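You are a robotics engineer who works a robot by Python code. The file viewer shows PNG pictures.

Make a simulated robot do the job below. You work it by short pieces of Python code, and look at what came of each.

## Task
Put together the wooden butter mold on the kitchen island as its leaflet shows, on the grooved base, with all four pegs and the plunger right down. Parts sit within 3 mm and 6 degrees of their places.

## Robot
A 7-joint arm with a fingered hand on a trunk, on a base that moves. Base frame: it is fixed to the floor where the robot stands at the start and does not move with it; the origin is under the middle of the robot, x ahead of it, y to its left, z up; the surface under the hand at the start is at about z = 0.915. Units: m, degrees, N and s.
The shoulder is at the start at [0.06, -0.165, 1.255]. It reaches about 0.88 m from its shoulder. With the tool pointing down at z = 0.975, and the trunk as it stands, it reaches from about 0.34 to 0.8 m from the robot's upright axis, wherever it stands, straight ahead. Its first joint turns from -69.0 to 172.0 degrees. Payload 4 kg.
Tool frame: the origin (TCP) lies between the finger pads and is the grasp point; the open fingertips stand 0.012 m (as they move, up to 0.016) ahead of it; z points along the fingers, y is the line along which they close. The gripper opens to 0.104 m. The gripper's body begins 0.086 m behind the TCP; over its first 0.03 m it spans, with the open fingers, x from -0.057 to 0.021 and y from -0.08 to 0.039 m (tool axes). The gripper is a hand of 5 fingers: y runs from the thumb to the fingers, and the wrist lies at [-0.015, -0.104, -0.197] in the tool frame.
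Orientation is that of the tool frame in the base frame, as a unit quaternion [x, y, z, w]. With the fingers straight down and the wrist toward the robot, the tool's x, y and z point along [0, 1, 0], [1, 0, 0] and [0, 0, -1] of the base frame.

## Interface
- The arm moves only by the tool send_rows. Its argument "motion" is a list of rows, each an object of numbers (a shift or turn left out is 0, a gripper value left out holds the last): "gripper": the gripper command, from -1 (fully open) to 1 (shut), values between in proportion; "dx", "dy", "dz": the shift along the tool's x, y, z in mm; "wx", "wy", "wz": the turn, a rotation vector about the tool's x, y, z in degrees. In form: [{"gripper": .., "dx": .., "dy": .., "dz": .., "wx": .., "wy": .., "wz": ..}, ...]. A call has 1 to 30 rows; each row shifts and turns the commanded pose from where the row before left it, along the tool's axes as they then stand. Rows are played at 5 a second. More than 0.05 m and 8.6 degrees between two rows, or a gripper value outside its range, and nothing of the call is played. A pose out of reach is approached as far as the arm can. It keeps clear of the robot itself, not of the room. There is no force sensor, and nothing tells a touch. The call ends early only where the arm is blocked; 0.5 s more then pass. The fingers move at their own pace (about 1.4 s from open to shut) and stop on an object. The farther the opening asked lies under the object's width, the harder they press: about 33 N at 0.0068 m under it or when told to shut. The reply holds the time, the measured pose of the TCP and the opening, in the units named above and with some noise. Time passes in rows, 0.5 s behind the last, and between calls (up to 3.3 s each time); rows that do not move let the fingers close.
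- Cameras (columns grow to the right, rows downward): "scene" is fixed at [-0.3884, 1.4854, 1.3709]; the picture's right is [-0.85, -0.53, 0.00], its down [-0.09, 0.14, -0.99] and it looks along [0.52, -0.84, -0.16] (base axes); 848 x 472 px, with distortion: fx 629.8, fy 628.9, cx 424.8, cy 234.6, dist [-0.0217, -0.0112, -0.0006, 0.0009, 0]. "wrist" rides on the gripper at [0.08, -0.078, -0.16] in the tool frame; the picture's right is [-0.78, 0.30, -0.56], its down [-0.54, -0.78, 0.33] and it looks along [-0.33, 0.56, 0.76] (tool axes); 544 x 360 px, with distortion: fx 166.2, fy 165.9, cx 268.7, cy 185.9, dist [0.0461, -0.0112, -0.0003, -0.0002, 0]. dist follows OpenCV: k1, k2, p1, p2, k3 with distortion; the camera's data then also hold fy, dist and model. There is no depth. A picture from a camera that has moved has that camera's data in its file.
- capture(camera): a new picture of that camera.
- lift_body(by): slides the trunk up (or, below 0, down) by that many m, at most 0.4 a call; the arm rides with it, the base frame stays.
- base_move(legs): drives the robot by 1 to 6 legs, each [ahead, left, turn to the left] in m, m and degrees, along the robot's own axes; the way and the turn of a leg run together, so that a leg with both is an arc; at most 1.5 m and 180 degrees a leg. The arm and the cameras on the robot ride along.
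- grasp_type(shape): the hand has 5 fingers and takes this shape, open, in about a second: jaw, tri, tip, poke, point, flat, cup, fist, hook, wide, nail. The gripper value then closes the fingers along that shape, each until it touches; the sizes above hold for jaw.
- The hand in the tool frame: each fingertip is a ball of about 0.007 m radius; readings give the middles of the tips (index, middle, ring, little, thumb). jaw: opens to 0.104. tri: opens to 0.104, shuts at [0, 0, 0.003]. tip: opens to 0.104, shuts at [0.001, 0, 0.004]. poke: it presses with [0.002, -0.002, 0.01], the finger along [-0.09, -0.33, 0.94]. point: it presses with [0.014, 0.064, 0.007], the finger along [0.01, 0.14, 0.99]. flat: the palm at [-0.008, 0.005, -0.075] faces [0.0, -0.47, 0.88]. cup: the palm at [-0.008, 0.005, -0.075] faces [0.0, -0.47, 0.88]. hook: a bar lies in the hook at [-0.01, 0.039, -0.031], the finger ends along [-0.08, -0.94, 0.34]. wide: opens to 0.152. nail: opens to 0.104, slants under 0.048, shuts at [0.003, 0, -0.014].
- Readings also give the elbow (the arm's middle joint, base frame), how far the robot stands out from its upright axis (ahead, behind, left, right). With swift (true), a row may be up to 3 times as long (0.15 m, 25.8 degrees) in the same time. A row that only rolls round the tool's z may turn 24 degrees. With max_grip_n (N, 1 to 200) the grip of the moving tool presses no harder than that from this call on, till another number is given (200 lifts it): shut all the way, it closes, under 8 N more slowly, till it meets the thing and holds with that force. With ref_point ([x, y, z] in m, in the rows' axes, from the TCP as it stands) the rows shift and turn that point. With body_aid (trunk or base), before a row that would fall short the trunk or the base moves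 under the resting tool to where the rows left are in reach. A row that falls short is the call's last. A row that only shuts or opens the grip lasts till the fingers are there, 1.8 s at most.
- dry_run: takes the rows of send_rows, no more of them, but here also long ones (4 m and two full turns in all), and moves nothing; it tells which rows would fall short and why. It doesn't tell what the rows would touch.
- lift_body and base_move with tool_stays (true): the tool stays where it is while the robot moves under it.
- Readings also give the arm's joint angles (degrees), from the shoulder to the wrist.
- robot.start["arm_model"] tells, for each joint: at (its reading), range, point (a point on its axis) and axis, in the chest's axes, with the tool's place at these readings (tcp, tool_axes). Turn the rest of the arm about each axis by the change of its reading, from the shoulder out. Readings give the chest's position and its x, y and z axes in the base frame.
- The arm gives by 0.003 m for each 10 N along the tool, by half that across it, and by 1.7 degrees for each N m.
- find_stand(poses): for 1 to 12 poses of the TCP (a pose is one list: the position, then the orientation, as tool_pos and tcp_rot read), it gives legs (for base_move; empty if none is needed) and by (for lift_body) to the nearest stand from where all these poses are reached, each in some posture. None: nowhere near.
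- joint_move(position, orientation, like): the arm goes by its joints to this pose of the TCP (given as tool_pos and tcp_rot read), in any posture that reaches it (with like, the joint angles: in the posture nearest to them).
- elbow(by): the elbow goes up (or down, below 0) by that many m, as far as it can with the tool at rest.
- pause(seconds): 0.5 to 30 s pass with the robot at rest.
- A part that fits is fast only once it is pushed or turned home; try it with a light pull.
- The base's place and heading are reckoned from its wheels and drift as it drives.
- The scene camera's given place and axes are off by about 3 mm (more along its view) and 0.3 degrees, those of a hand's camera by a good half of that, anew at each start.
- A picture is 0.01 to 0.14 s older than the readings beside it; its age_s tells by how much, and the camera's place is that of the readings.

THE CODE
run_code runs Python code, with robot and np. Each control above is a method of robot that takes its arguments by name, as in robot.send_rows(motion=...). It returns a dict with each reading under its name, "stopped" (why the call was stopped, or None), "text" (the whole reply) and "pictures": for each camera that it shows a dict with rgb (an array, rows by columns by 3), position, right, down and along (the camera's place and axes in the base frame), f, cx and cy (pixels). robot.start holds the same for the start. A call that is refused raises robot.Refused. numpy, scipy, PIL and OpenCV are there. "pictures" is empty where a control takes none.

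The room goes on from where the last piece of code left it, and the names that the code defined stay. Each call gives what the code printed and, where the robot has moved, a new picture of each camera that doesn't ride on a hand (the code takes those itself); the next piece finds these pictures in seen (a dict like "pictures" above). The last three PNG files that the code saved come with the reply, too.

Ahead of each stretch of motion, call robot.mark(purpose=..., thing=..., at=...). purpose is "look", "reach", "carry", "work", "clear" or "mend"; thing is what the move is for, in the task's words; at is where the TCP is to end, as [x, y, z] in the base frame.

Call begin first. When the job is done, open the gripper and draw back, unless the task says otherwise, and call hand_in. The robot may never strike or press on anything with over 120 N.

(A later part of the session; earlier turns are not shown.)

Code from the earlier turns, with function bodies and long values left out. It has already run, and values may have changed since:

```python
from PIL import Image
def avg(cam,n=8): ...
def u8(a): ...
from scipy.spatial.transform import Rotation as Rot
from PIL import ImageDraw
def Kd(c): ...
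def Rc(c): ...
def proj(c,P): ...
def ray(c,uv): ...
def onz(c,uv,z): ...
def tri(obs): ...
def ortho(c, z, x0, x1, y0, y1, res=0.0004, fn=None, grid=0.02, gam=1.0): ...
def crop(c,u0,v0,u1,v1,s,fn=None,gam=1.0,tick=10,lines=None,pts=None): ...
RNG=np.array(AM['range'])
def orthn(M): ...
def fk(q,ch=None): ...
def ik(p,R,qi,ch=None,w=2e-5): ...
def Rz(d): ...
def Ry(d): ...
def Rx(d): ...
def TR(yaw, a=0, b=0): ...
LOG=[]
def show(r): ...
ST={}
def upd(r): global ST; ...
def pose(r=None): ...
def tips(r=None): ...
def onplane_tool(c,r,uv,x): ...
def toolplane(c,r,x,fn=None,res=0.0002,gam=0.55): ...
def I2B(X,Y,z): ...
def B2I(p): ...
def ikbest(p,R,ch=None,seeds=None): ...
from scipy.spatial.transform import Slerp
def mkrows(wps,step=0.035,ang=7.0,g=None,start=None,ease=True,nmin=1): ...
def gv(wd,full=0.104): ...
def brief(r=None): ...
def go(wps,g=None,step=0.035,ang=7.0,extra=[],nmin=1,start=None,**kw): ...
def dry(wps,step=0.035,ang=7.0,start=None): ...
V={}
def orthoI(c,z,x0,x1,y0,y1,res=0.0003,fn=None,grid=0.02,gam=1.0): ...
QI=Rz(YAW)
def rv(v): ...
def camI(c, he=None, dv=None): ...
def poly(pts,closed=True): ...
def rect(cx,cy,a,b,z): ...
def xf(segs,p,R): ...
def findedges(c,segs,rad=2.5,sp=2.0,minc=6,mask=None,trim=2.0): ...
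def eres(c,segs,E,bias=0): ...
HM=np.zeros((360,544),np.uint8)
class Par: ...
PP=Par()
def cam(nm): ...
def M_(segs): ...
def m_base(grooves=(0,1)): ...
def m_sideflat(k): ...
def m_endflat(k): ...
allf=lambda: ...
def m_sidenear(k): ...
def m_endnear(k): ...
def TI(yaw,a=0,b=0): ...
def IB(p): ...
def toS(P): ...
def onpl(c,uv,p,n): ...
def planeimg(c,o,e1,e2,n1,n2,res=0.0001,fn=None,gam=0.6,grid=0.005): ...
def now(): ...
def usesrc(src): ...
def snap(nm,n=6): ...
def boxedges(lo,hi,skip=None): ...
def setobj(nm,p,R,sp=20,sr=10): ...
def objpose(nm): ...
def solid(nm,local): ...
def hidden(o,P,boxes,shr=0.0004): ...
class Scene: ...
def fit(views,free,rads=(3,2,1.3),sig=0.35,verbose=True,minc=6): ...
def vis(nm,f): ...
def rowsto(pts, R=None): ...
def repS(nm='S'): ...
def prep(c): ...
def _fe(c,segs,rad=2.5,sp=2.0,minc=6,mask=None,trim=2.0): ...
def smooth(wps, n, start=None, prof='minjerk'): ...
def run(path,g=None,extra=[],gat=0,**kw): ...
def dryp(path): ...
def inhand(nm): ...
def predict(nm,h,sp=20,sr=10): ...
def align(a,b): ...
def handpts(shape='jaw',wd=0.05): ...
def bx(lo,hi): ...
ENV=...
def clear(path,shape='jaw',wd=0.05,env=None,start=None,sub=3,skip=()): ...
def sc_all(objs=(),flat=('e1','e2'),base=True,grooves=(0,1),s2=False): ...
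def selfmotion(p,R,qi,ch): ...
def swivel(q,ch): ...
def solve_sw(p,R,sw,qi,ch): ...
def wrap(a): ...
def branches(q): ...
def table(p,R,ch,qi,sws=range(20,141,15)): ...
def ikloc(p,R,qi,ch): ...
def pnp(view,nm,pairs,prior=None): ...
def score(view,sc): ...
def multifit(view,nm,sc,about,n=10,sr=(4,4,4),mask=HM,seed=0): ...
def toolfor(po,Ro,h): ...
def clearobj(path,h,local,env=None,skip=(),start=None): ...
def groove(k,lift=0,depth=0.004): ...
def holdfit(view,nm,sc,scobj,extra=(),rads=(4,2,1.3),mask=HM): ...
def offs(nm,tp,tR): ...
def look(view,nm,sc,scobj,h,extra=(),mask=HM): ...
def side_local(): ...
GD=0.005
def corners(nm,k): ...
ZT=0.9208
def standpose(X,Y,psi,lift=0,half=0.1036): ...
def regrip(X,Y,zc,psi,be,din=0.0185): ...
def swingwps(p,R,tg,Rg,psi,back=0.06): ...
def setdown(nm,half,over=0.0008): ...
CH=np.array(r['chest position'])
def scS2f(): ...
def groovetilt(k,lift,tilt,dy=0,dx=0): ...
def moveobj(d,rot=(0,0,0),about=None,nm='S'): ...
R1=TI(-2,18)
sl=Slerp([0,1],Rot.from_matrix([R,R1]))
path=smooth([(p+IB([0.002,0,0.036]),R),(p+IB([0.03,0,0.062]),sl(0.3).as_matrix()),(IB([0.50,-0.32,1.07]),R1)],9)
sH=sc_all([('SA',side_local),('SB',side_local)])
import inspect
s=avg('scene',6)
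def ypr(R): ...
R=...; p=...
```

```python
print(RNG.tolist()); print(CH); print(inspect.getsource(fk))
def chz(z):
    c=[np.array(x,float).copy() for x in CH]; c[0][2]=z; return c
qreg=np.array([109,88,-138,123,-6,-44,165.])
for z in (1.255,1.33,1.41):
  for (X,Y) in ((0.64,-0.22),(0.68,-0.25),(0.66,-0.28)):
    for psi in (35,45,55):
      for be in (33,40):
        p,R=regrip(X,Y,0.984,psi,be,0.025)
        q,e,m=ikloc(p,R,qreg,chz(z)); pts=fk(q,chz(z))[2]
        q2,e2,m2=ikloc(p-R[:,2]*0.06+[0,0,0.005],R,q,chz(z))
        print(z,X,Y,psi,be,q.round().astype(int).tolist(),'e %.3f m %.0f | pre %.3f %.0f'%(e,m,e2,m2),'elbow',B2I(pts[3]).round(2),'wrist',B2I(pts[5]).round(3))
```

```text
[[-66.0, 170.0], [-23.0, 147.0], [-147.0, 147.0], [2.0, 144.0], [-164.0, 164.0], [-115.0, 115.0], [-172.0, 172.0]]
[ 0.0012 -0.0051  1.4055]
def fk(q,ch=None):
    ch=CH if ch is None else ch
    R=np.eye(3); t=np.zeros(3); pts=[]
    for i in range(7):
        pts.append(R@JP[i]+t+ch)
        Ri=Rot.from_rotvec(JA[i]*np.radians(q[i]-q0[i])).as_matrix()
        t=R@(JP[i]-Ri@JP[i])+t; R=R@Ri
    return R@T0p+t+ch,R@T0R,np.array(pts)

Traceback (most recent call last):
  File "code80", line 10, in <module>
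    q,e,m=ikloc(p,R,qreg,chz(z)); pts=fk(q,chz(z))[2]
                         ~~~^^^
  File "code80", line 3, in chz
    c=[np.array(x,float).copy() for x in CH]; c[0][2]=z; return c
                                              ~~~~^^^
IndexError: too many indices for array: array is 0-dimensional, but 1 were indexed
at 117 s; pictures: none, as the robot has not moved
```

```python
def chz(z): return np.array([CH[0],CH[1],z])
qreg=np.array([109,88,-138,123,-6,-44,165.])
for z in (1.255,1.33,1.41):
  for (X,Y) in ((0.64,-0.22),(0.68,-0.25),(0.66,-0.28)):
    for psi in (35,45,55):
      for be in (33,40):
        p,R=regrip(X,Y,0.984,psi,be,0.025)
        q,e,m=ikloc(p,R,qreg,chz(z)); pts=fk(q,chz(z))[2]
        q2,e2,m2=ikloc(p-R[:,2]*0.06+[0,0,0.005],R,q,chz(z))
        print(z,X,Y,psi,be,q.round().astype(int).tolist(),'e %.3f m %.0f | pre %.3f %.0f'%(e,m,e2,m2),'elbow',B2I(pts[3]).round(2),'wrist',B2I(pts[5]).round(3))
print('final poses')
qf=np.array([70,90,-110,120,60,-50,0.])
for z in (1.255,1.33,1.41):
  for Y in (-0.228,-0.272,-0.406,-0.45):
    for a in (25,35):
        p,R=IB(np.array([0.404,Y,0.98])),TI(90,a)
        q,e,m=ikloc(p,R,qf,chz(z)); pts=fk(q,chz(z))[2]
        print(z,Y,a,q.round().astype(int).tolist(),'e %.3f m %.0f'%(e,m),'elbow',B2I(pts[3]).round(2),'wrist',B2I(pts[5]).round(3))
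```

```text
28, 84, -53, 96, 5, -9, 149] e 0.000 m 23 | pre 0.000 24 elbow [ 0.18 -0.48  1.22] wrist [ 0.461 -0.383  1.083]
1.255 0.66 -0.28 55 40 [95, 84, -122, 98, 16, -13, 141] e 0.000 m 25 | pre 0.000 43 elbow [ 0.2  -0.47  1.25] wrist [ 0.468 -0.372  1.103]
1.33 0.64 -0.22 35 33 [3, 60, -27, 108, -11, -46, 149] e 0.000 m 23 | pre 0.000 25 elbow [ 0.17 -0.43  1.16] wrist [ 0.417 -0.248  1.083]
1.33 0.64 -0.22 35 40 [21, 69, -49, 109, -2, -52, 152] e 0.000 m 20 | pre 0.000 24 elbow [ 0.21 -0.45  1.21] wrist [ 0.428 -0.241  1.103]
1.33 0.64 -0.22 45 33 [3, 66, -29, 104, -9, -32, 149] e 0.000 m 23 | pre 0.000 25 elbow [ 0.17 -0.45  1.19] wrist [ 0.426 -0.287  1.083]
1.33 0.64 -0.22 45 40 [24, 73, -54, 105, -2, -37, 150] e 0.000 m 22 | pre 0.000 24 elbow [ 0.2  -0.46  1.23] wrist [ 0.435 -0.278  1.103]
1.33 0.64 -0.22 55 33 [7, 70, -35, 98, -7, -17, 148] e 0.000 m 24 | pre 0.000 25 elbow [ 0.18 -0.46  1.21] wrist [ 0.441 -0.323  1.083]
1.33 0.64 -0.22 55 40 [33, 76, -64, 100, -2, -22, 149] e 0.000 m 23 | pre 0.000 24 elbow [ 0.21 -0.46  1.25] wrist [ 0.448 -0.312  1.103]
1.33 0.68 -0.25 35 33 [11, 62, -33, 99, -7, -40, 149] e 0.000 m 23 | pre 0.000 25 elbow [ 0.19 -0.43  1.17] wrist [ 0.457 -0.278  1.083]
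1.33 0.68 -0.25 35 40 [30, 69, -56, 100, 2, -45, 150] e 0.000 m 22 | pre 0.000 24 elbow [ 0.22 -0.44  1.22] wrist [ 0.468 -0.271  1.103]
1.33 0.68 -0.25 45 33 [15, 67, -38, 94, -5, -25, 149] e 0.000 m 23 | pre 0.000 25 elbow [ 0.2  -0.45  1.2 ] wrist [ 0.466 -0.317  1.083]
1.33 0.68 -0.25 45 40 [38, 73, -66, 96, 2, -30, 150] e 0.000 m 22 | pre 0.000 24 elbow [ 0.22 -0.45  1.24] wrist [ 0.475 -0.308  1.103]
1.33 0.68 -0.25 55 33 [22, 70, -47, 88, -4, -10, 148] e 0.000 m 24 | pre 0.000 25 elbow [ 0.21 -0.45  1.22] wrist [ 0.481 -0.353  1.083]
1.33 0.68 -0.25 55 40 [48, 74, -78, 90, 2, -15, 148] e 0.000 m 24 | pre 0.000 30 elbow [ 0.23 -0.45  1.26] wrist [ 0.488 -0.342  1.103]
1.33 0.66 -0.28 35 33 [1, 64, -23, 100, -7, -36, 149] e 0.000 m 23 | pre 0.000 25 elbow [ 0.16 -0.45  1.18] wrist [ 0.437 -0.308  1.083]
1.33 0.66 -0.28 35 40 [19, 73, -47, 101, 0, -41, 151] e 0.000 m 21 | pre 0.000 24 elbow [ 0.2  -0.46  1.23] wrist [ 0.448 -0.301  1.103]
1.33 0.66 -0.28 45 33 [3, 69, -27, 95, -5, -21, 149] e 0.000 m 23 | pre 0.000 25 elbow [ 0.17 -0.46  1.2 ] wrist [ 0.446 -0.347  1.083]
1.33 0.66 -0.28 45 40 [25, 76, -54, 97, 0, -26, 150] e 0.000 m 22 | pre 0.000 24 elbow [ 0.2  -0.46  1.25] wrist [ 0.455 -0.338  1.103]
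1.33 0.66 -0.28 55 33 [10, 72, -35, 88, -4, -6, 148] e 0.000 m 24 | pre 0.000 25 elbow [ 0.18 -0.46  1.22] wrist [ 0.461 -0.383  1.083]
1.33 0.66 -0.28 55 40 [35, 78, -66, 91, 0, -11, 149] e 0.000 m 23 | pre 0.000 24 elbow [ 0.21 -0.46  1.26] wrist [ 0.468 -0.372  1.103]
1.41 0.64 -0.22 35 33 [-1, 48, -24, 96, -22, -37, 149] e 0.000 m 23 | pre 0.000 25 elbow [ 0.15 -0.39  1.18] wrist [ 0.417 -0.248  1.083]
1.41 0.64 -0.22 35 40 [9, 56, -39, 98, -13, -45, 149] e 0.000 m 23 | pre 0.000 25 elbow [ 0.19 -0.42  1.22] wrist [ 0.428 -0.241  1.103]
1.41 0.64 -0.22 45 33 [0, 53, -26, 92, -20, -24, 148] e 0.000 m 24 | pre 0.000 25 elbow [ 0.16 -0.41  1.2 ] wrist [ 0.426 -0.287  1.083]
1.41 0.64 -0.22 45 40 [11, 61, -43, 94, -12, -32, 149] e 0.000 m 23 | pre 0.000 25 elbow [ 0.19 -0.43  1.24] wrist [ 0.435 -0.278  1.103]
1.41 0.64 -0.22 55 33 [4, 57, -30, 86, -18, -10, 148] e 0.000 m 24 | pre 0.000 25 elbow [ 0.17 -0.42  1.22] wrist [ 0.441 -0.323  1.083]
1.41 0.64 -0.22 55 40 [16, 64, -48, 89, -13, -18, 148] e 0.000 m 24 | pre 0.000 25 elbow [ 0.2  -0.44  1.26] wrist [ 0.448 -0.312  1.103]
1.41 0.68 -0.25 35 33 [6, 50, -28, 86, -18, -31, 149] e 0.000 m 23 | pre 0.000 25 elbow [ 0.18 -0.39  1.19] wrist [ 0.457 -0.278  1.083]
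1.41 0.68 -0.25 35 40 [17, 57, -44, 88, -9, -39, 149] e 0.000 m 23 | pre 0.000 25 elbow [ 0.21 -0.41  1.23] wrist [ 0.468 -0.271  1.103]
1.41 0.68 -0.25 45 33 [9, 54, -31, 82, -16, -18, 148] e 0.000 m 24 | pre 0.000 25 elbow [ 0.19 -0.41  1.21] wrist [ 0.466 -0.317  1.083]
1.41 0.68 -0.25 45 40 [21, 61, -50, 84, -9, -25, 149] e 0.000 m 23 | pre 0.000 25 elbow [ 0.22 -0.43  1.25] wrist [ 0.475 -0.308  1.103]
1.41 0.68 -0.25 55 33 [14, 57, -37, 75, -15, -3, 147] e 0.000 m 25 | pre 0.000 25 elbow [ 0.2  -0.42  1.23] wrist [ 0.481 -0.353  1.083]
1.41 0.68 -0.25 55 40 [26, 63, -56, 78, -9, -10, 148] e 0.000 m 24 | pre 0.000 25 elbow [ 0.23 -0.43  1.27] wrist [ 0.488 -0.342  1.103]
1.41 0.66 -0.28 35 33 [0, 52, -21, 88, -19, -28, 148] e 0.000 m 24 | pre 0.000 25 elbow [ 0.15 -0.41  1.19] wrist [ 0.437 -0.308  1.083]
1.41 0.66 -0.28 35 40 [9, 60, -37, 90, -10, -35, 149] e 0.000 m 23 | pre 0.000 25 elbow [ 0.19 -0.43  1.24] wrist [ 0.448 -0.301  1.103]
1.41 0.66 -0.28 45 33 [2, 56, -24, 83, -17, -14, 148] e 0.000 m 24 | pre 0.000 25 elbow [ 0.16 -0.42  1.22] wrist [ 0.446 -0.347  1.083]
1.41 0.66 -0.28 45 40 [12, 64, -41, 86, -10, -21, 149] e 0.000 m 23 | pre 0.000 25 elbow [ 0.19 -0.44  1.26] wrist [ 0.455 -0.338  1.103]
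1.41 0.66 -0.28 55 33 [7, 59, -30, 76, -16, 1, 147] e 0.000 m 25 | pre 0.000 25 elbow [ 0.18 -0.43  1.23] wrist [ 0.461 -0.383  1.083]
1.41 0.66 -0.28 55 40 [17, 66, -47, 79, -11, -7, 148] e 0.000 m 24 | pre 0.000 25 elbow [ 0.2  -0.44  1.27] wrist [ 0.468 -0.372  1.103]
final poses
1.255 -0.228 25 [93, 107, -112, 130, 106, -40, -80] e 0.000 m 14 elbow [ 0.07 -0.49  1.24] wrist [ 0.334 -0.332  1.165]
1.255 -0.228 35 [96, 113, -118, 133, 101, -31, -87] e 0.000 m 11 elbow [ 0.04 -0.49  1.23] wrist [ 0.303 -0.332  1.15 ]
1.255 -0.272 25 [101, 112, -116, 124, 112, -48, -90] e 0.000 m 20 elbow [ 0.04 -0.49  1.23] wrist [ 0.334 -0.376  1.165]
1.255 -0.272 35 [107, 120, -122, 128, 108, -43, -98] e 0.000 m 16 elbow [ 0.   -0.48  1.2 ] wrist [ 0.303 -0.376  1.15 ]
1.255 -0.406 25 [110, 118, -116, 103, 121, -67, -111] e 0.000 m 29 elbow [ 0.02 -0.48  1.2 ] wrist [ 0.334 -0.51   1.165]
1.255 -0.406 35 [31, 117, -78, 106, 3, 42, 13] e 0.000 m 30 elbow [ 0.08 -0.47  1.38] wrist [ 0.303 -0.51   1.15 ]
1.255 -0.45 25 [112, 117, -116, 94, 123, -73, -117] e 0.000 m 30 elbow [ 0.02 -0.48  1.2 ] wrist [ 0.334 -0.554  1.165]
1.255 -0.45 35 [33, 115, -80, 97, 1, 49, 13] e 0.000 m 32 elbow [ 0.08 -0.47  1.37] wrist [ 0.303 -0.554  1.15 ]
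1.33 -0.228 25 [88, 100, -122, 124, 107, -25, -89] e 0.000 m 20 elbow [ 0.11 -0.49  1.32] wrist [ 0.334 -0.332  1.165]
1.33 -0.228 35 [82, 103, -123, 127, 110, -13, -102] e 0.000 m 17 elbow [ 0.09 -0.49  1.33] wrist [ 0.303 -0.332  1.15 ]
1.33 -0.272 25 [90, 105, -122, 119, 119, -31, -103] e 0.000 m 25 elbow [ 0.08 -0.49  1.32] wrist [ 0.334 -0.376  1.165]
1.33 -0.272 35 [86, 108, -124, 121, 128, -20, -122] e 0.000 m 23 elbow [ 0.06 -0.49  1.33] wrist [ 0.303 -0.376  1.15 ]
1.33 -0.406 25 [29, 106, -78, 98, -10, 41, 27] e 0.000 m 41 elbow [ 0.12 -0.48  1.4 ] wrist [ 0.334 -0.51   1.165]
1.33 -0.406 35 [41, 107, -91, 100, 1, 38, 8] e 0.000 m 40 elbow [ 0.1  -0.49  1.39] wrist [ 0.303 -0.51   1.15 ]
1.33 -0.45 25 [29, 105, -79, 89, -7, 49, 23] e 0.000 m 42 elbow [ 0.12 -0.49  1.39] wrist [ 0.334 -0.554  1.165]
1.33 -0.45 35 [44, 106, -94, 91, 0, 46, 8] e 0.000 m 41 elbow [ 0.1  -0.49  1.39] wrist [ 0.303 -0.554  1.15 ]
1.41 -0.228 25 [58, 89, -108, 115, 135, -10, -119] e 0.000 m 29 elbow [ 0.17 -0.48  1.39] wrist [ 0.334 -0.332  1.165]
1.41 -0.228 35 [62, 90, -118, 116, 51, 7, -44] e 0.000 m 28 elbow [ 0.16 -0.48  1.39] wrist [ 0.303 -0.332  1.15 ]
1.41 -0.272 25 [75, 93, -125, 110, 150, -17, -136] e 0.000 m 14 elbow [ 0.15 -0.49  1.4 ] wrist [ 0.334 -0.376  1.165]
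1.41 -0.272 35 [58, 93, -114, 112, 21, 14, -15] e 0.000 m 32 elbow [ 0.15 -0.49  1.41] wrist [ 0.303 -0.376  1.15 ]
1.41 -0.406 25 [53, 96, -105, 89, -10, 39, 21] e 0.000 m 42 elbow [ 0.14 -0.49  1.42] wrist [ 0.334 -0.51   1.165]
1.41 -0.406 35 [55, 97, -112, 91, 9, 37, -4] e 0.000 m 35 elbow [ 0.13 -0.49  1.42] wrist [ 0.303 -0.51   1.15 ]
1.41 -0.45 25 [55, 95, -109, 80, -7, 47, 18] e 0.000 m 38 elbow [ 0.14 -0.49  1.41] wrist [ 0.334 -0.554  1.165]
1.41 -0.45 35 [49, 95, -109, 82, 11, 45, -5] e 0.000 m 38 elbow [ 0.14 -0.49  1.42] wrist [ 0.303 -0.554  1.15 ]
at 117 s; pictures: none, as the robot has not moved
```

```python
pk=np.array([0.568,-0.42,0.99]); L_=[]
for k in V:
    c=cam(k); d=pk-c['position']; uv=proj(c,pk)
    if d@c['along']>0 and 20<uv[0]<524 and 20<uv[1]<340: L_.append((np.linalg.norm(d),k,uv.round(),c['position'].round(3)))
for l in sorted(L_,key=lambda x:x[0]): print(l)
def mosaic(items,fn,cols=3):
    w=max(i.size[0] for i in items); h=max(i.size[1] for i in items); rows=(len(items)+cols-1)//cols
    im=Image.new('RGB',(w*cols,h*rows))
    for k,i in enumerate(items): im.paste(i,((k%cols)*w,(k//cols)*h))
    im.save(fn)
its=[]
for k in ['a1','a7','a8','b1','b2','c1','c2','d1','d2']:
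    c=cam(k); u,v=proj(c,pk); im=crop(c,u-45,v-40,u+45,v+40,6,gam=0.55); ImageDraw.Draw(im).text((30,30),k,fill=(255,255,0)); its.append(im)
mosaic(its,'c.png')
```

```text
(np.float64(0.2549844874774887), 'a4', array([318., 275.]), array([ 0.529, -0.169,  1.009]))
(np.float64(0.25524399010651255), 'a3', array([317., 275.]), array([ 0.529, -0.169,  1.009]))
(np.float64(0.2654822086167431), 'b2', array([368., 165.]), array([ 0.417, -0.304,  1.175]))
(np.float64(0.27289580155200016), 'b3', array([392., 166.]), array([ 0.466, -0.256,  1.183]))
(np.float64(0.2735502828959723), 'b4', array([393., 167.]), array([ 0.467, -0.256,  1.184]))
(np.float64(0.2744446892691561), 'a2', array([286., 268.]), array([ 0.53 , -0.156,  1.055]))
(np.float64(0.27514221570463304), 'd2', array([394., 159.]), array([ 0.464, -0.25 ,  1.179]))
(np.float64(0.2825321259209161), 'b1', array([353., 175.]), array([ 0.4  , -0.318,  1.193]))
(np.float64(0.28772597530105376), 'a5', array([259., 260.]), array([ 0.529, -0.157,  1.099]))
(np.float64(0.29767975073939257), 'd1', array([349., 179.]), array([ 0.423, -0.285,  1.213]))
(np.float64(0.31699526223763774), 'a1', array([274., 221.]), array([ 0.434, -0.218,  1.194]))
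(np.float64(0.3280968990804417), 'b13', array([314., 192.]), array([ 0.353, -0.201,  1.107]))
(np.float64(0.3298311525622837), 'b11', array([312., 191.]), array([ 0.354, -0.196,  1.104]))
(np.float64(0.33002339851229234), 'b12', array([312., 192.]), array([ 0.354, -0.197,  1.105]))
(np.float64(0.33054284978060244), 'b10', array([310., 190.]), array([ 0.356, -0.191,  1.099]))
(np.float64(0.33060463519679545), 'b8', array([310., 195.]), array([ 0.351, -0.202,  1.111]))
(np.float64(0.33062243456607937), 'b7', array([310., 195.]), array([ 0.351, -0.202,  1.111]))
(np.float64(0.3328704394604788), 'b9', array([307., 192.]), array([ 0.355, -0.191,  1.105]))
(np.float64(0.335348009715185), 'b6', array([296., 186.]), array([ 0.359, -0.185,  1.107]))
(np.float64(0.3353511506825441), 'b5', array([296., 186.]), array([ 0.359, -0.185,  1.107]))
(np.float64(0.3385896886009179), 'c1', array([275., 210.]), array([ 0.394, -0.202,  1.181]))
(np.float64(0.3390453228386862), 'e0', array([274., 211.]), array([ 0.427, -0.192,  1.198]))
(np.float64(0.33944365640890817), 'f0', array([274., 211.]), array([ 0.427, -0.191,  1.197]))
(np.float64(0.35412120032237276), 'a11', array([163., 337.]), array([ 0.424, -0.162,  1.185]))
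(np.float64(0.3553907020968354), 'a10', array([162., 337.]), array([ 0.423, -0.162,  1.186]))
(np.float64(0.3596348486707569), 'a6', array([208., 248.]), array([ 0.53 , -0.14 ,  1.212]))
(np.float64(0.3596348486707569), 'a7', array([208., 248.]), array([ 0.53 , -0.14 ,  1.212]))
(np.float64(0.3641151295525149), 'a8', array([168., 335.]), array([ 0.427, -0.167,  1.211]))
(np.float64(0.3641151295525149), 'a9', array([168., 335.]), array([ 0.427, -0.167,  1.211]))
(np.float64(0.3831185273787413), 'd7', array([315., 161.]), array([ 0.28 , -0.2  ,  1.114]))
(np.float64(0.38482124401211004), 'd8', array([317., 164.]), array([ 0.275, -0.202,  1.111]))
(np.float64(0.38811181648852494), 'd9', array([314., 164.]), array([ 0.268, -0.2  ,  1.102]))
(np.float64(0.38875926514368214), 'd6', array([315., 165.]), array([ 0.267, -0.21 ,  1.118]))
(np.float64(0.38876755017558967), 'd5', array([315., 165.]), array([ 0.267, -0.21 ,  1.118]))
(np.float64(0.3900366573936511), 'd4', array([314., 164.]), array([ 0.272, -0.216,  1.142]))
(np.float64(0.3900773534195403), 'd10', array([312., 164.]), array([ 0.268, -0.2  ,  1.107]))
(np.float64(0.39132556010945474), 'd11', array([311., 168.]), array([ 0.265, -0.199,  1.103]))
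(np.float64(0.3916527841009581), 'd14', array([318., 171.]), array([ 0.258, -0.206,  1.098]))
(np.float64(0.3924664651007792), 'd13', array([315., 171.]), array([ 0.259, -0.201,  1.095]))
(np.float64(0.393087000632501), 'd12', array([313., 170.]), array([ 0.259, -0.203,  1.1  ]))
(np.float64(0.3932332476482649), 'd3', array([385., 218.]), array([ 0.466, -0.251,  1.33 ]))
(np.float64(0.45792548307525593), 'w1', array([278., 198.]), array([ 0.304, -0.274,  1.335]))
(np.float64(0.4583026239860217), 'w0', array([278., 198.]), array([ 0.304, -0.274,  1.335]))
at 117 s; pictures: c.png
```

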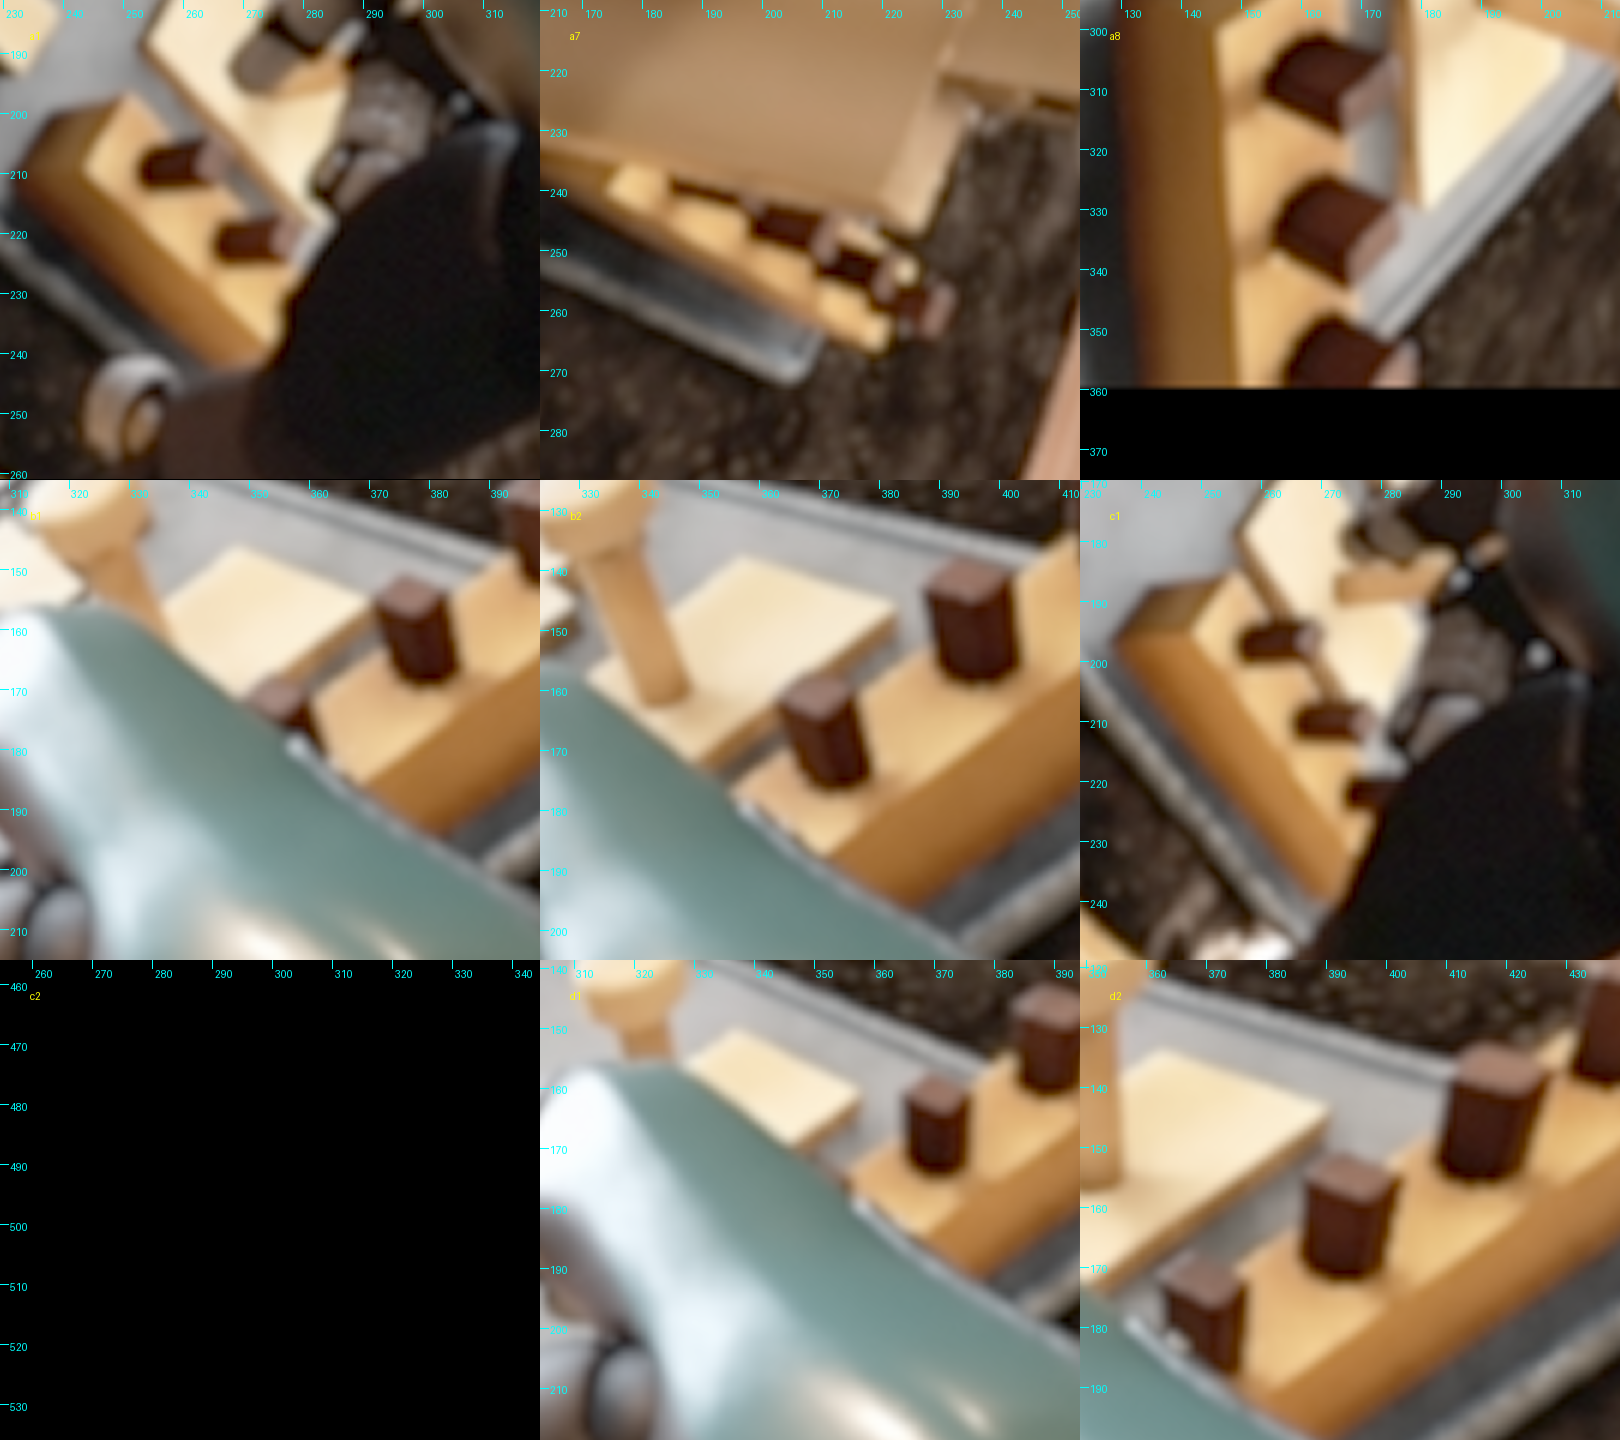

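```python
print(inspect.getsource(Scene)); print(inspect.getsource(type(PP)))
its=[]
for k in ['b2','d2','a8','b3','d1','a2']:
    c=cam(k); im=ortho(c,1.003,0.54,0.60,-0.52,-0.36,0.0002,None,0.02,0.55); ImageDraw.Draw(im).text((30,30),k,fill=(255,255,0)); its.append(im)
mosaic(its,'c.png',2)
```

```text
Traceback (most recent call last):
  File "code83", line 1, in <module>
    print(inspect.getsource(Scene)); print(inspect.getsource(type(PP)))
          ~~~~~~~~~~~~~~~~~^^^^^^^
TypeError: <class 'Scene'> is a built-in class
at 117 s; pictures: none, as the robot has not moved
```

```python
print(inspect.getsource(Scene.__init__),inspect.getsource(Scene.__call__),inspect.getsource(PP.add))
its=[]
for k in ['b2','d2','a8','b3','d1','a2']:
    c=cam(k); im=ortho(c,1.003,0.54,0.60,-0.52,-0.36,0.0002,None,0.02,0.55); ImageDraw.Draw(im).text((30,30),k,fill=(255,255,0)); its.append(im)
mosaic(its,'c.png',2)
```

```text
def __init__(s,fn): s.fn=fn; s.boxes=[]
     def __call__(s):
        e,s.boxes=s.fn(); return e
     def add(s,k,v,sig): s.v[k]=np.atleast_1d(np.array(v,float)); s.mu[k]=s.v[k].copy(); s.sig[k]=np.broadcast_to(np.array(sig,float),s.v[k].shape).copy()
at 117 s; pictures: c.png
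```

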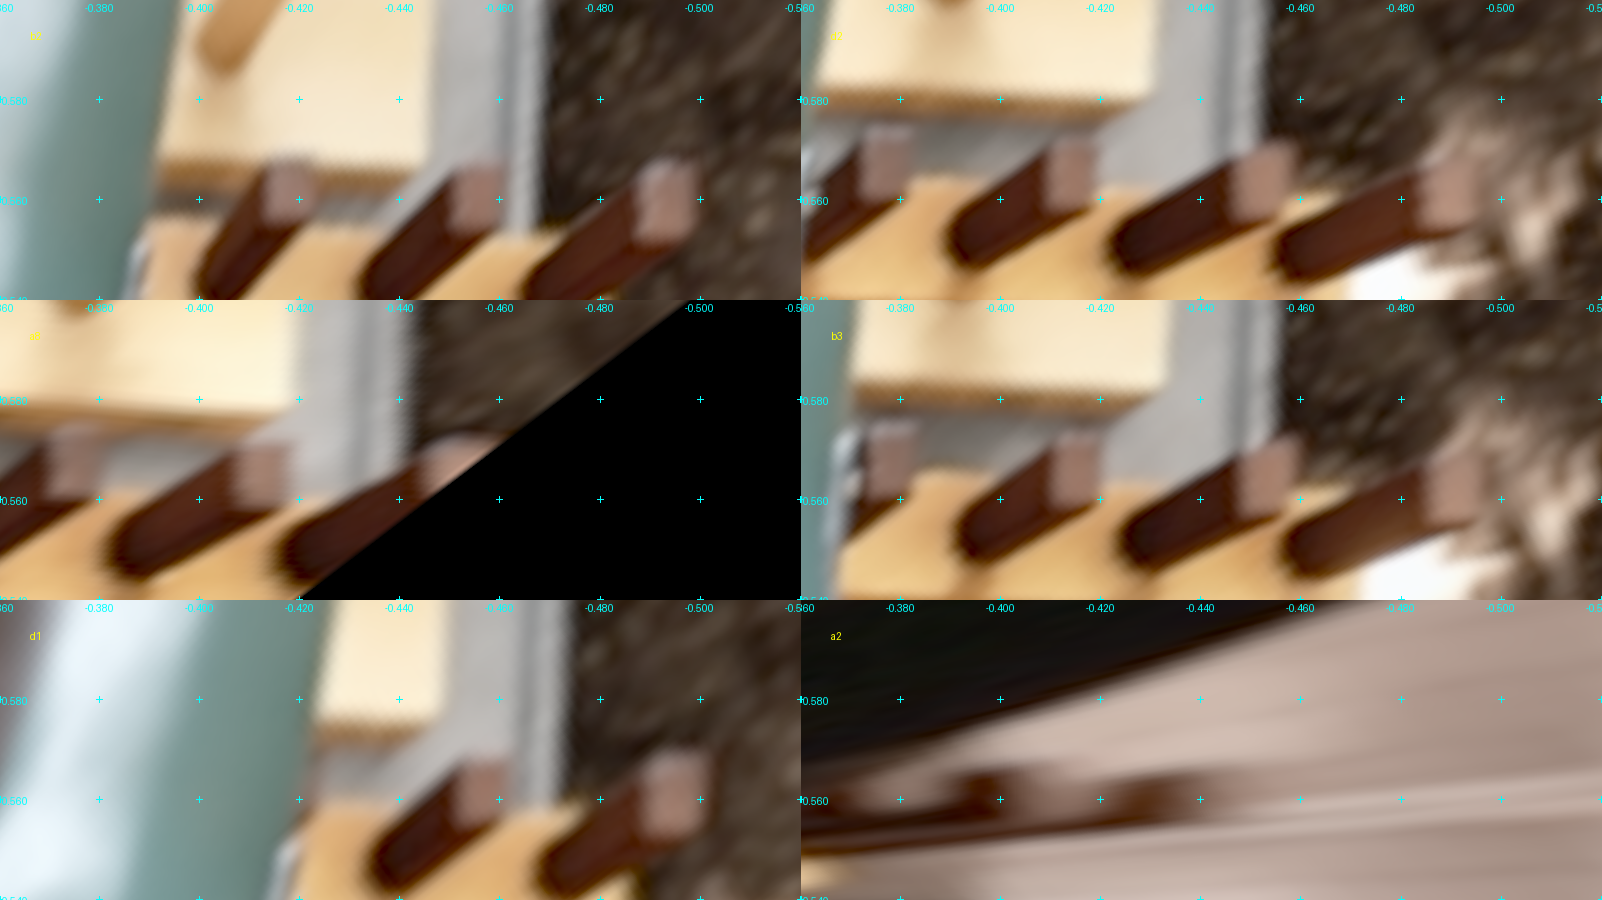

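```python
PP.add('endT',[14.05],[0.4])
def end_local():
    W,L,mh,mw,ms,off=PP['endD']; T=PP['endT'][0]
    e=boxedges((-W/2,-L/2,-T/2),(W/2,L/2,T/2)); b=[]
    for sg in (1,-1):
        for z in (-T/2,T/2): e+=poly([(off+a*mh/2,sg*ms/2+c*mw/2,z) for a,c in ((1,1),(1,-1),(-1,-1),(-1,1))])
        b.append((np.array([0,sg*(L/2+ms/2+mw/2)/2,0]),np.array([W,L/2-ms/2-mw/2,T])/2))
        b.append((np.array([sg*(W/2+mh/2)/2,0,0]),np.array([W/2-mh/2,L,T])/2))
    b.append((np.zeros(3),np.array([W,ms-mw,T])/2))
    return e,b
def flatpinch(k,Lc=-0.052,a=20,zb=0.0082):
    x,y,w=PP[k]; R=TI(w,a); ball=np.array([x/1000,y/1000,ZT+zb])+Rz(w)@[0,Lc,0]
    return IB(ball)-R@[0,0,0.0037],R
pk,Rk=flatpinch('e1'); print(B2I(pk))
pre=pk+[0,0,0.15+0.032]
path=smooth([(pre,Rk)],8); dryp(path); clear(path,'tip',0.09)
clear([(pre-[0,0,0.15],Rk),(pk,Rk)],'tip',0.086,start=(pre,Rk))
print(ikloc(pk,Rk,np.array(ST['joint angles']),chz(1.26)))
```

```text
[ 0.6885936  -0.26402674  0.93247686]
every row is in reach

shelf2 50@7; SA 51@0
counter 8@1[0.0, 0.05, 0.004]; tray -0@1[0.0, 0.05, 0.004]; shelf2 23@0; e1 5@1[0.0, -0.046, -0.01]; e2 17@1
(array([  81.77389812,   55.80940833, -101.70742068,   83.71579666,   43.33330908,  -60.05532715,   53.90184913]), np.float64(1.1342700008937577e-07), np.float64(45.29257931959958))
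at 119 s; pictures: scene
```

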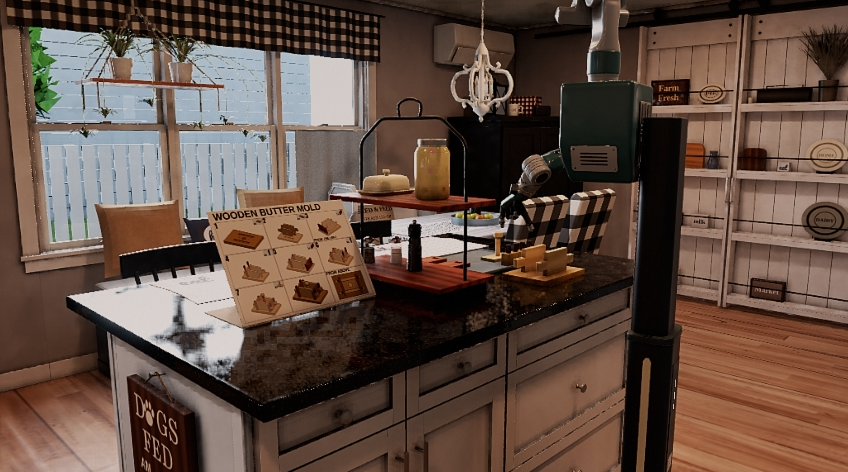

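```python
pk,Rk=flatpinch('e1',a=15)
pre=pk+[0,0,0.15+0.03]
robot.mark(purpose='reach',thing='first end board',at=pk.tolist())
run(smooth([(pre,Rk)],8),g=gv(0.086))
upd(robot.lift_body(by=-0.15)); brief(); CH=np.array(ST['chest position']); print(CH)
snap('g1'); print(B2I(tips()).round(4))
scf=sc_all(base=False)
PP.add('dv_g1',[0]*6,[1,1,1,.15,.15,.15])
crop(cam('g1'),60,0,400,330,4,'w.png',gam=0.7,lines=vis('g1',scf),tick=20)
```

```text
t 121.8 stop None I [ 0.6875 -0.2636  1.1132] w 0.0869 q [ 84.  59. -98.  87.  48. -60.  51.] chest 1.4126
  rows 8 err mm [-1.1  0.7  0.6] deg [-0.11 -0.26  0.24]
t 124.2 stop None I [ 0.6885 -0.264   0.9657] w 0.0869 q [ 84.  59. -99.  87.  48. -60.  51.] chest 1.2616
[ 0.0029 -0.0042  1.2616]
[[ 0.7386 -0.2674  0.9619]
 [ 0.684  -0.2599  1.0136]
 [ 0.6807 -0.2731  1.0246]
 [ 0.6798 -0.2824  1.0349]
 [ 0.6378 -0.263   0.9629]]
at 124 s; pictures: scene, w.png
```

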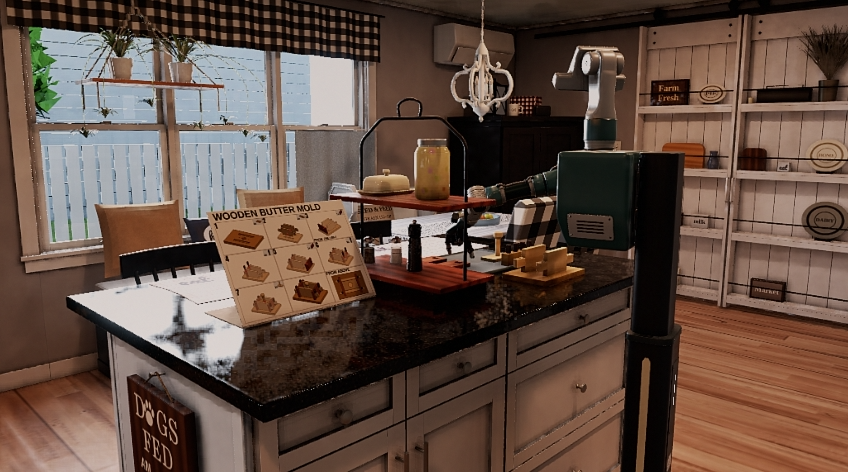

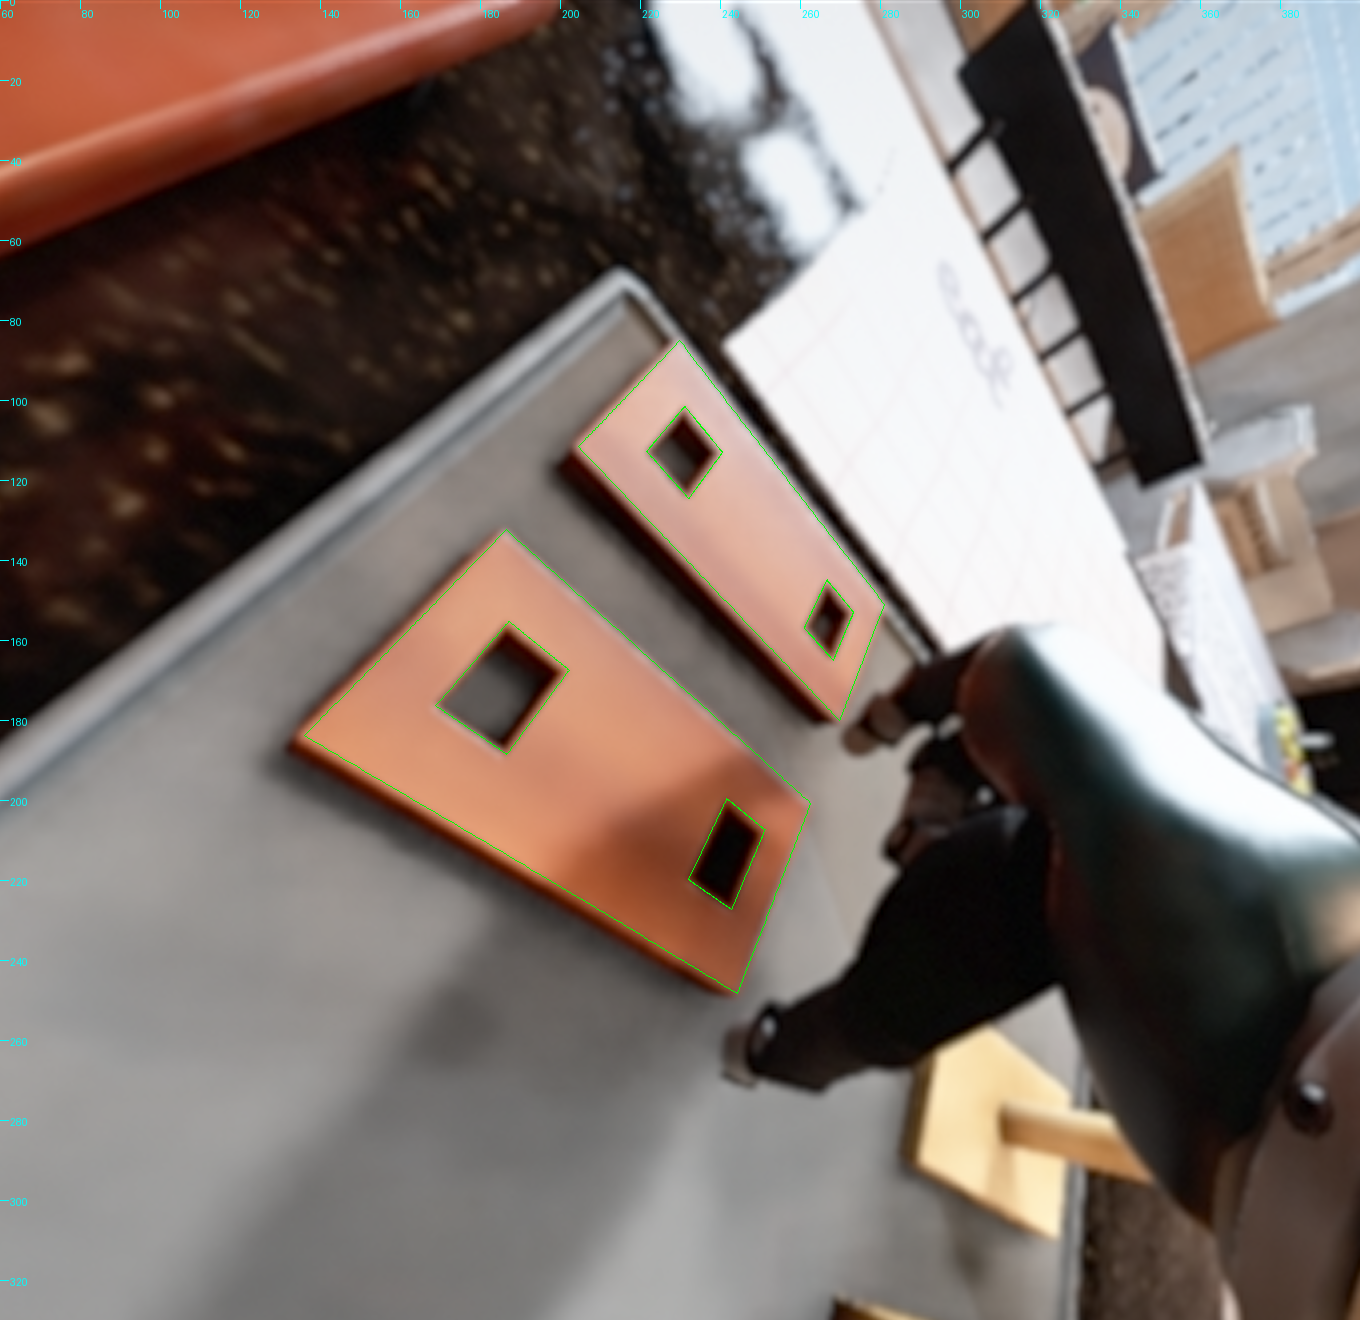

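```python
p,R=pose()
path=smooth([(pk+[0,0,0.0002],Rk)],5)
rows=rowsto(path); rows[1]['gripper']=gv(0.080)
upd(robot.send_rows(motion=rows)); brief(); print(B2I(tips())[[0,4]].round(4))
upd(robot.send_rows(motion=[{'gripper':1.0},{}],max_grip_n=5)); brief(); print(B2I(tips())[[0,4]].round(4))
snap('g2'); crop(cam('g2'),60,40,400,330,4,'w.png',gam=0.7,lines=vis('g2',scf),tick=20)
```

```text
t 125.5 stop None I [ 0.688  -0.2639  0.9316] w 0.079 q [ 81.  58. -99.  84.  46. -57.  53.] chest 1.2617
[[ 0.7354 -0.2677  0.9272]
 [ 0.6418 -0.2627  0.9282]]
t 126.4 stop None I [ 0.6886 -0.2643  0.9318] w 0.0677 q [ 81.  58. -99.  84.  46. -57.  53.] chest 1.2616
[[ 0.7282 -0.2675  0.9286]
 [ 0.6449 -0.2633  0.9292]]
at 126 s; pictures: scene, w.png
```

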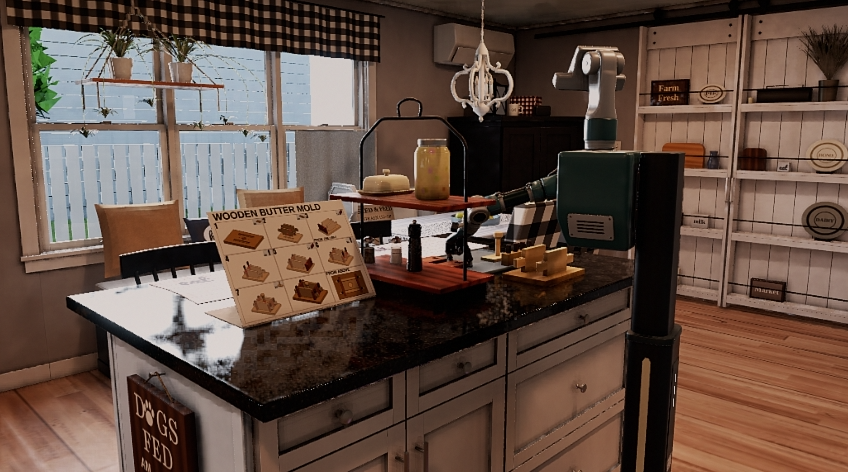

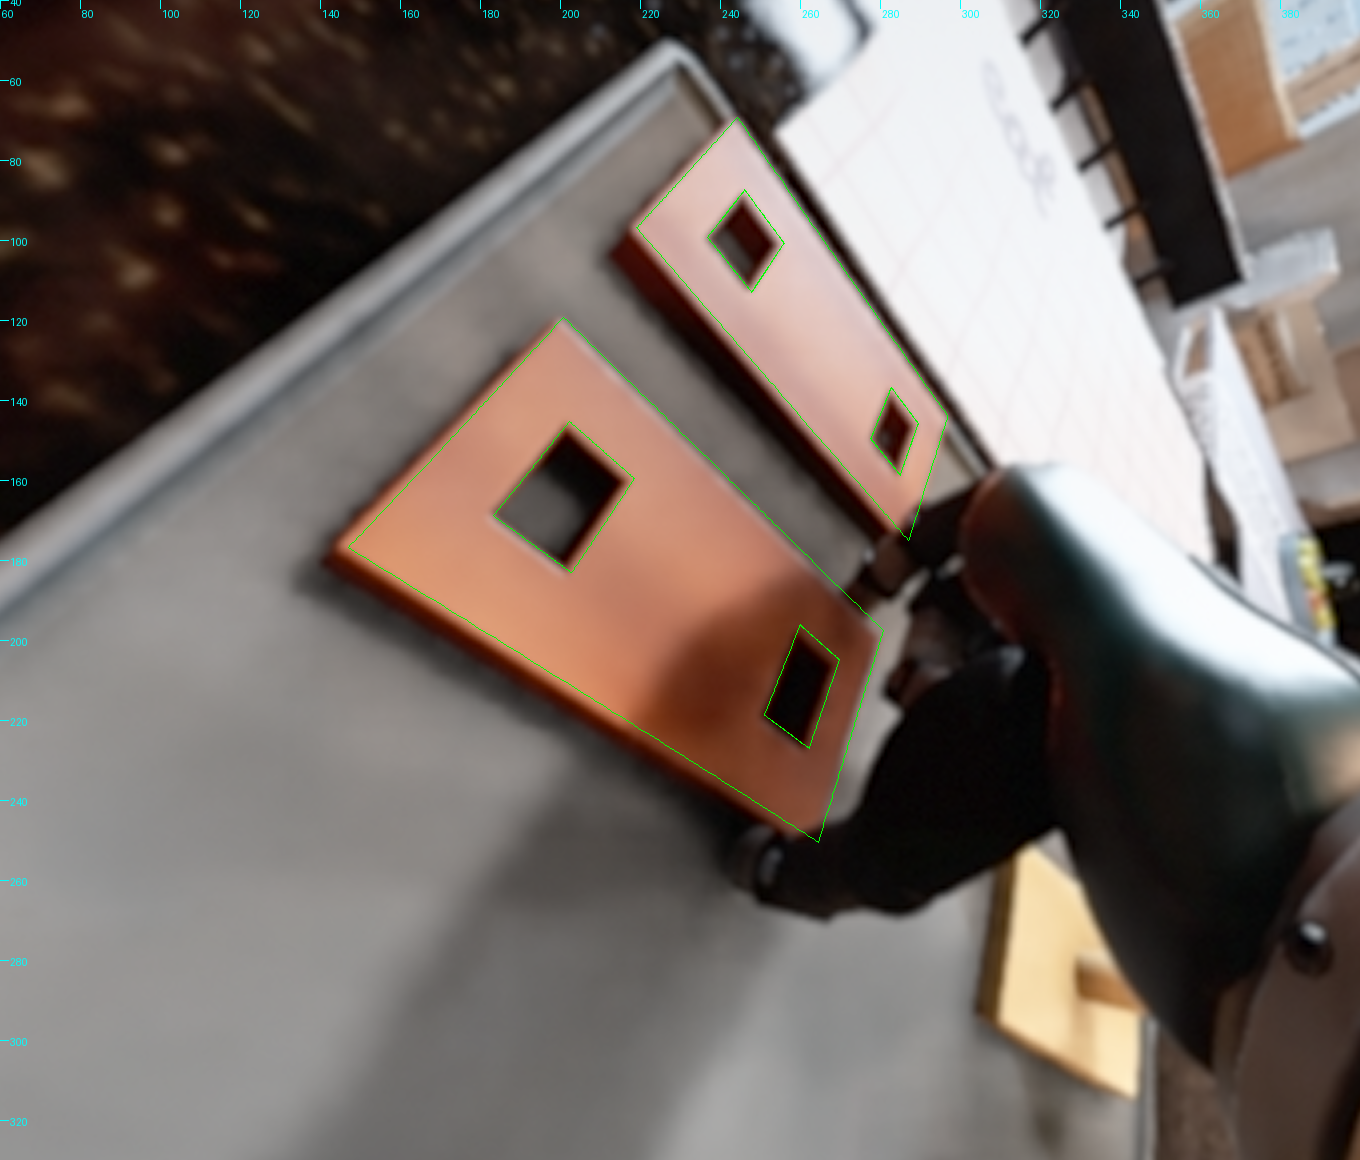

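```python
def route(X,Y,psi,be,Yf=(-0.228,-0.272),din=0.026,dz=-0.006):
    Rs=TI(psi,15); ps=IB(np.array([X,Y,ZT+0.119]))
    tg,Rg=regrip(X,Y,0.984+dz-0.004,psi,be,0.0346-din)
    p,R=pose()
    w=[(p+[0,0,0.125],R),(ps,Rs)]+swingwps(ps,Rs,tg,Rg,psi)+[(tg,Rg)]
    w2=[(tg+[0,0,0.07],Rg),(IB(np.array([0.50,-0.22,1.08])),TI(20,-10)),(IB(np.array([0.41,Yf[0],1.04])),TI(90,be)),(IB(np.array([0.41,Yf[0],0.978])),TI(90,be)),(IB(np.array([0.41,Yf[1],0.978])),TI(90,be))]
    return w,w2
for X,Y,psi,be in [(0.68,-0.22,45,33),(0.68,-0.22,45,28),(0.68,-0.22,55,28),(0.68,-0.22,35,33),(0.66,-0.24,50,30),(0.68,-0.22,45,38)]:
    w,w2=route(X,Y,psi,be); print(X,Y,psi,be); r=robot.dry_run(motion=rowsto(w+w2)); print(r['text'][:400].split('fingertips')[0]); clear(w[2:],'jaw',0.06,start=w[1],skip=('e1',))
print(r.keys())
```

```text
0.68 -0.22 45 33
every row is in reach

counter 29@4; tray 21@4; rack 39@4; pegs 23@3; SA 21@4
0.68 -0.22 45 28
every row is in reach

counter 26@4; tray 18@4; rack 30@4; pegs 14@3; SA 4@4[-0.015, -0.104, -0.197]; SB 55@3
0.68 -0.22 55 28
every row is in reach

counter 26@4; tray 18@4; rack 28@4; pegs 7@3[-0.04, 0.005, -0.097]; plunger 41@3; SA 11@4[-0.015, -0.104, -0.197]; e2 59@4
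0.68 -0.22 35 33
every row is in reach

counter 29@4; tray 21@4; rack 43@3; pegs 37@3; SA 29@4
0.66 -0.24 50 30
every row is in reach

counter 27@4; tray 19@4; rack 17@4; pegs -1@3[-0.046, 0.028, -0.08]; plunger 43@3; SA 6@4[-0.015, -0.104, -0.197]; SB 54@4
0.68 -0.22 45 38
every row is in reach

counter 32@4; tray 24@4; rack 49@4; pegs 34@3; SA 37@4
dict_keys(['stopped', 'text', 'every row is in reach', 'fingertips at the last pose, as now bent (base frame)', 'pictures'])
at 126 s; pictures: scene
```

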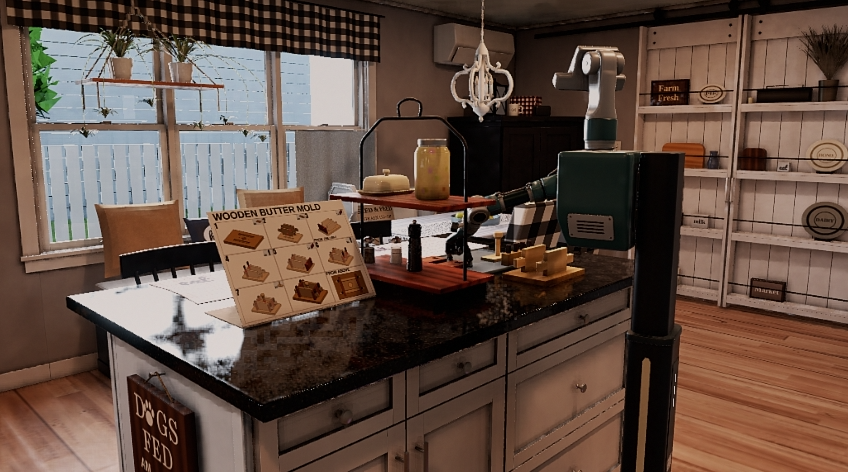

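```python
SX,SY,PSI=0.685,-0.225,38
p,R=pose(); pI=B2I(p)
w=[(IB(pI+[0,0.004,0.06]),R),(IB(np.array([0.688,-0.253,1.044])),TI(2,15)),(IB(np.array([SX,SY-0.002,1.052])),TI(PSI,15))]
path=smooth(w,17); dryp(path); clear(path,'tip',0.069,skip=('e1',))
robot.mark(purpose='carry',thing='first end board',at=path[-1][0].tolist())
run(path,extra=[{},{}])
snap('g3'); bI=B2I(tips())[[0,4]]; print(bI.round(4))
setobj('E',bI.mean(0)-[0,0,0.052],Rz(PSI)@Rx(-90),5,10)
scE=sc_all(objs=[('E',end_local)],flat=(),base=False)
crop(cam('g3'),100,80,400,360,4,'w.png',gam=0.7,lines=vis('g3',scE),tick=20)
```

```text
every row is in reach

counter 8@0[0.0, 0.042, 0.004]; tray 0@0[0.0, 0.042, 0.004]; shelf2 29@5; e2 25@0
t 130.3 stop None I [ 0.6871 -0.2257  1.0519] w 0.0604 q [ 91.  65. -94.  89.  78. -50.  -5.] chest 1.2613
  rows 17 err mm [ 2.1  1.3 -0.1] deg [0.09 0.06 0.02]
[[ 0.7153 -0.205   1.0482]
 [ 0.6563 -0.2509  1.049 ]]
at 130 s; pictures: scene, w.png
```

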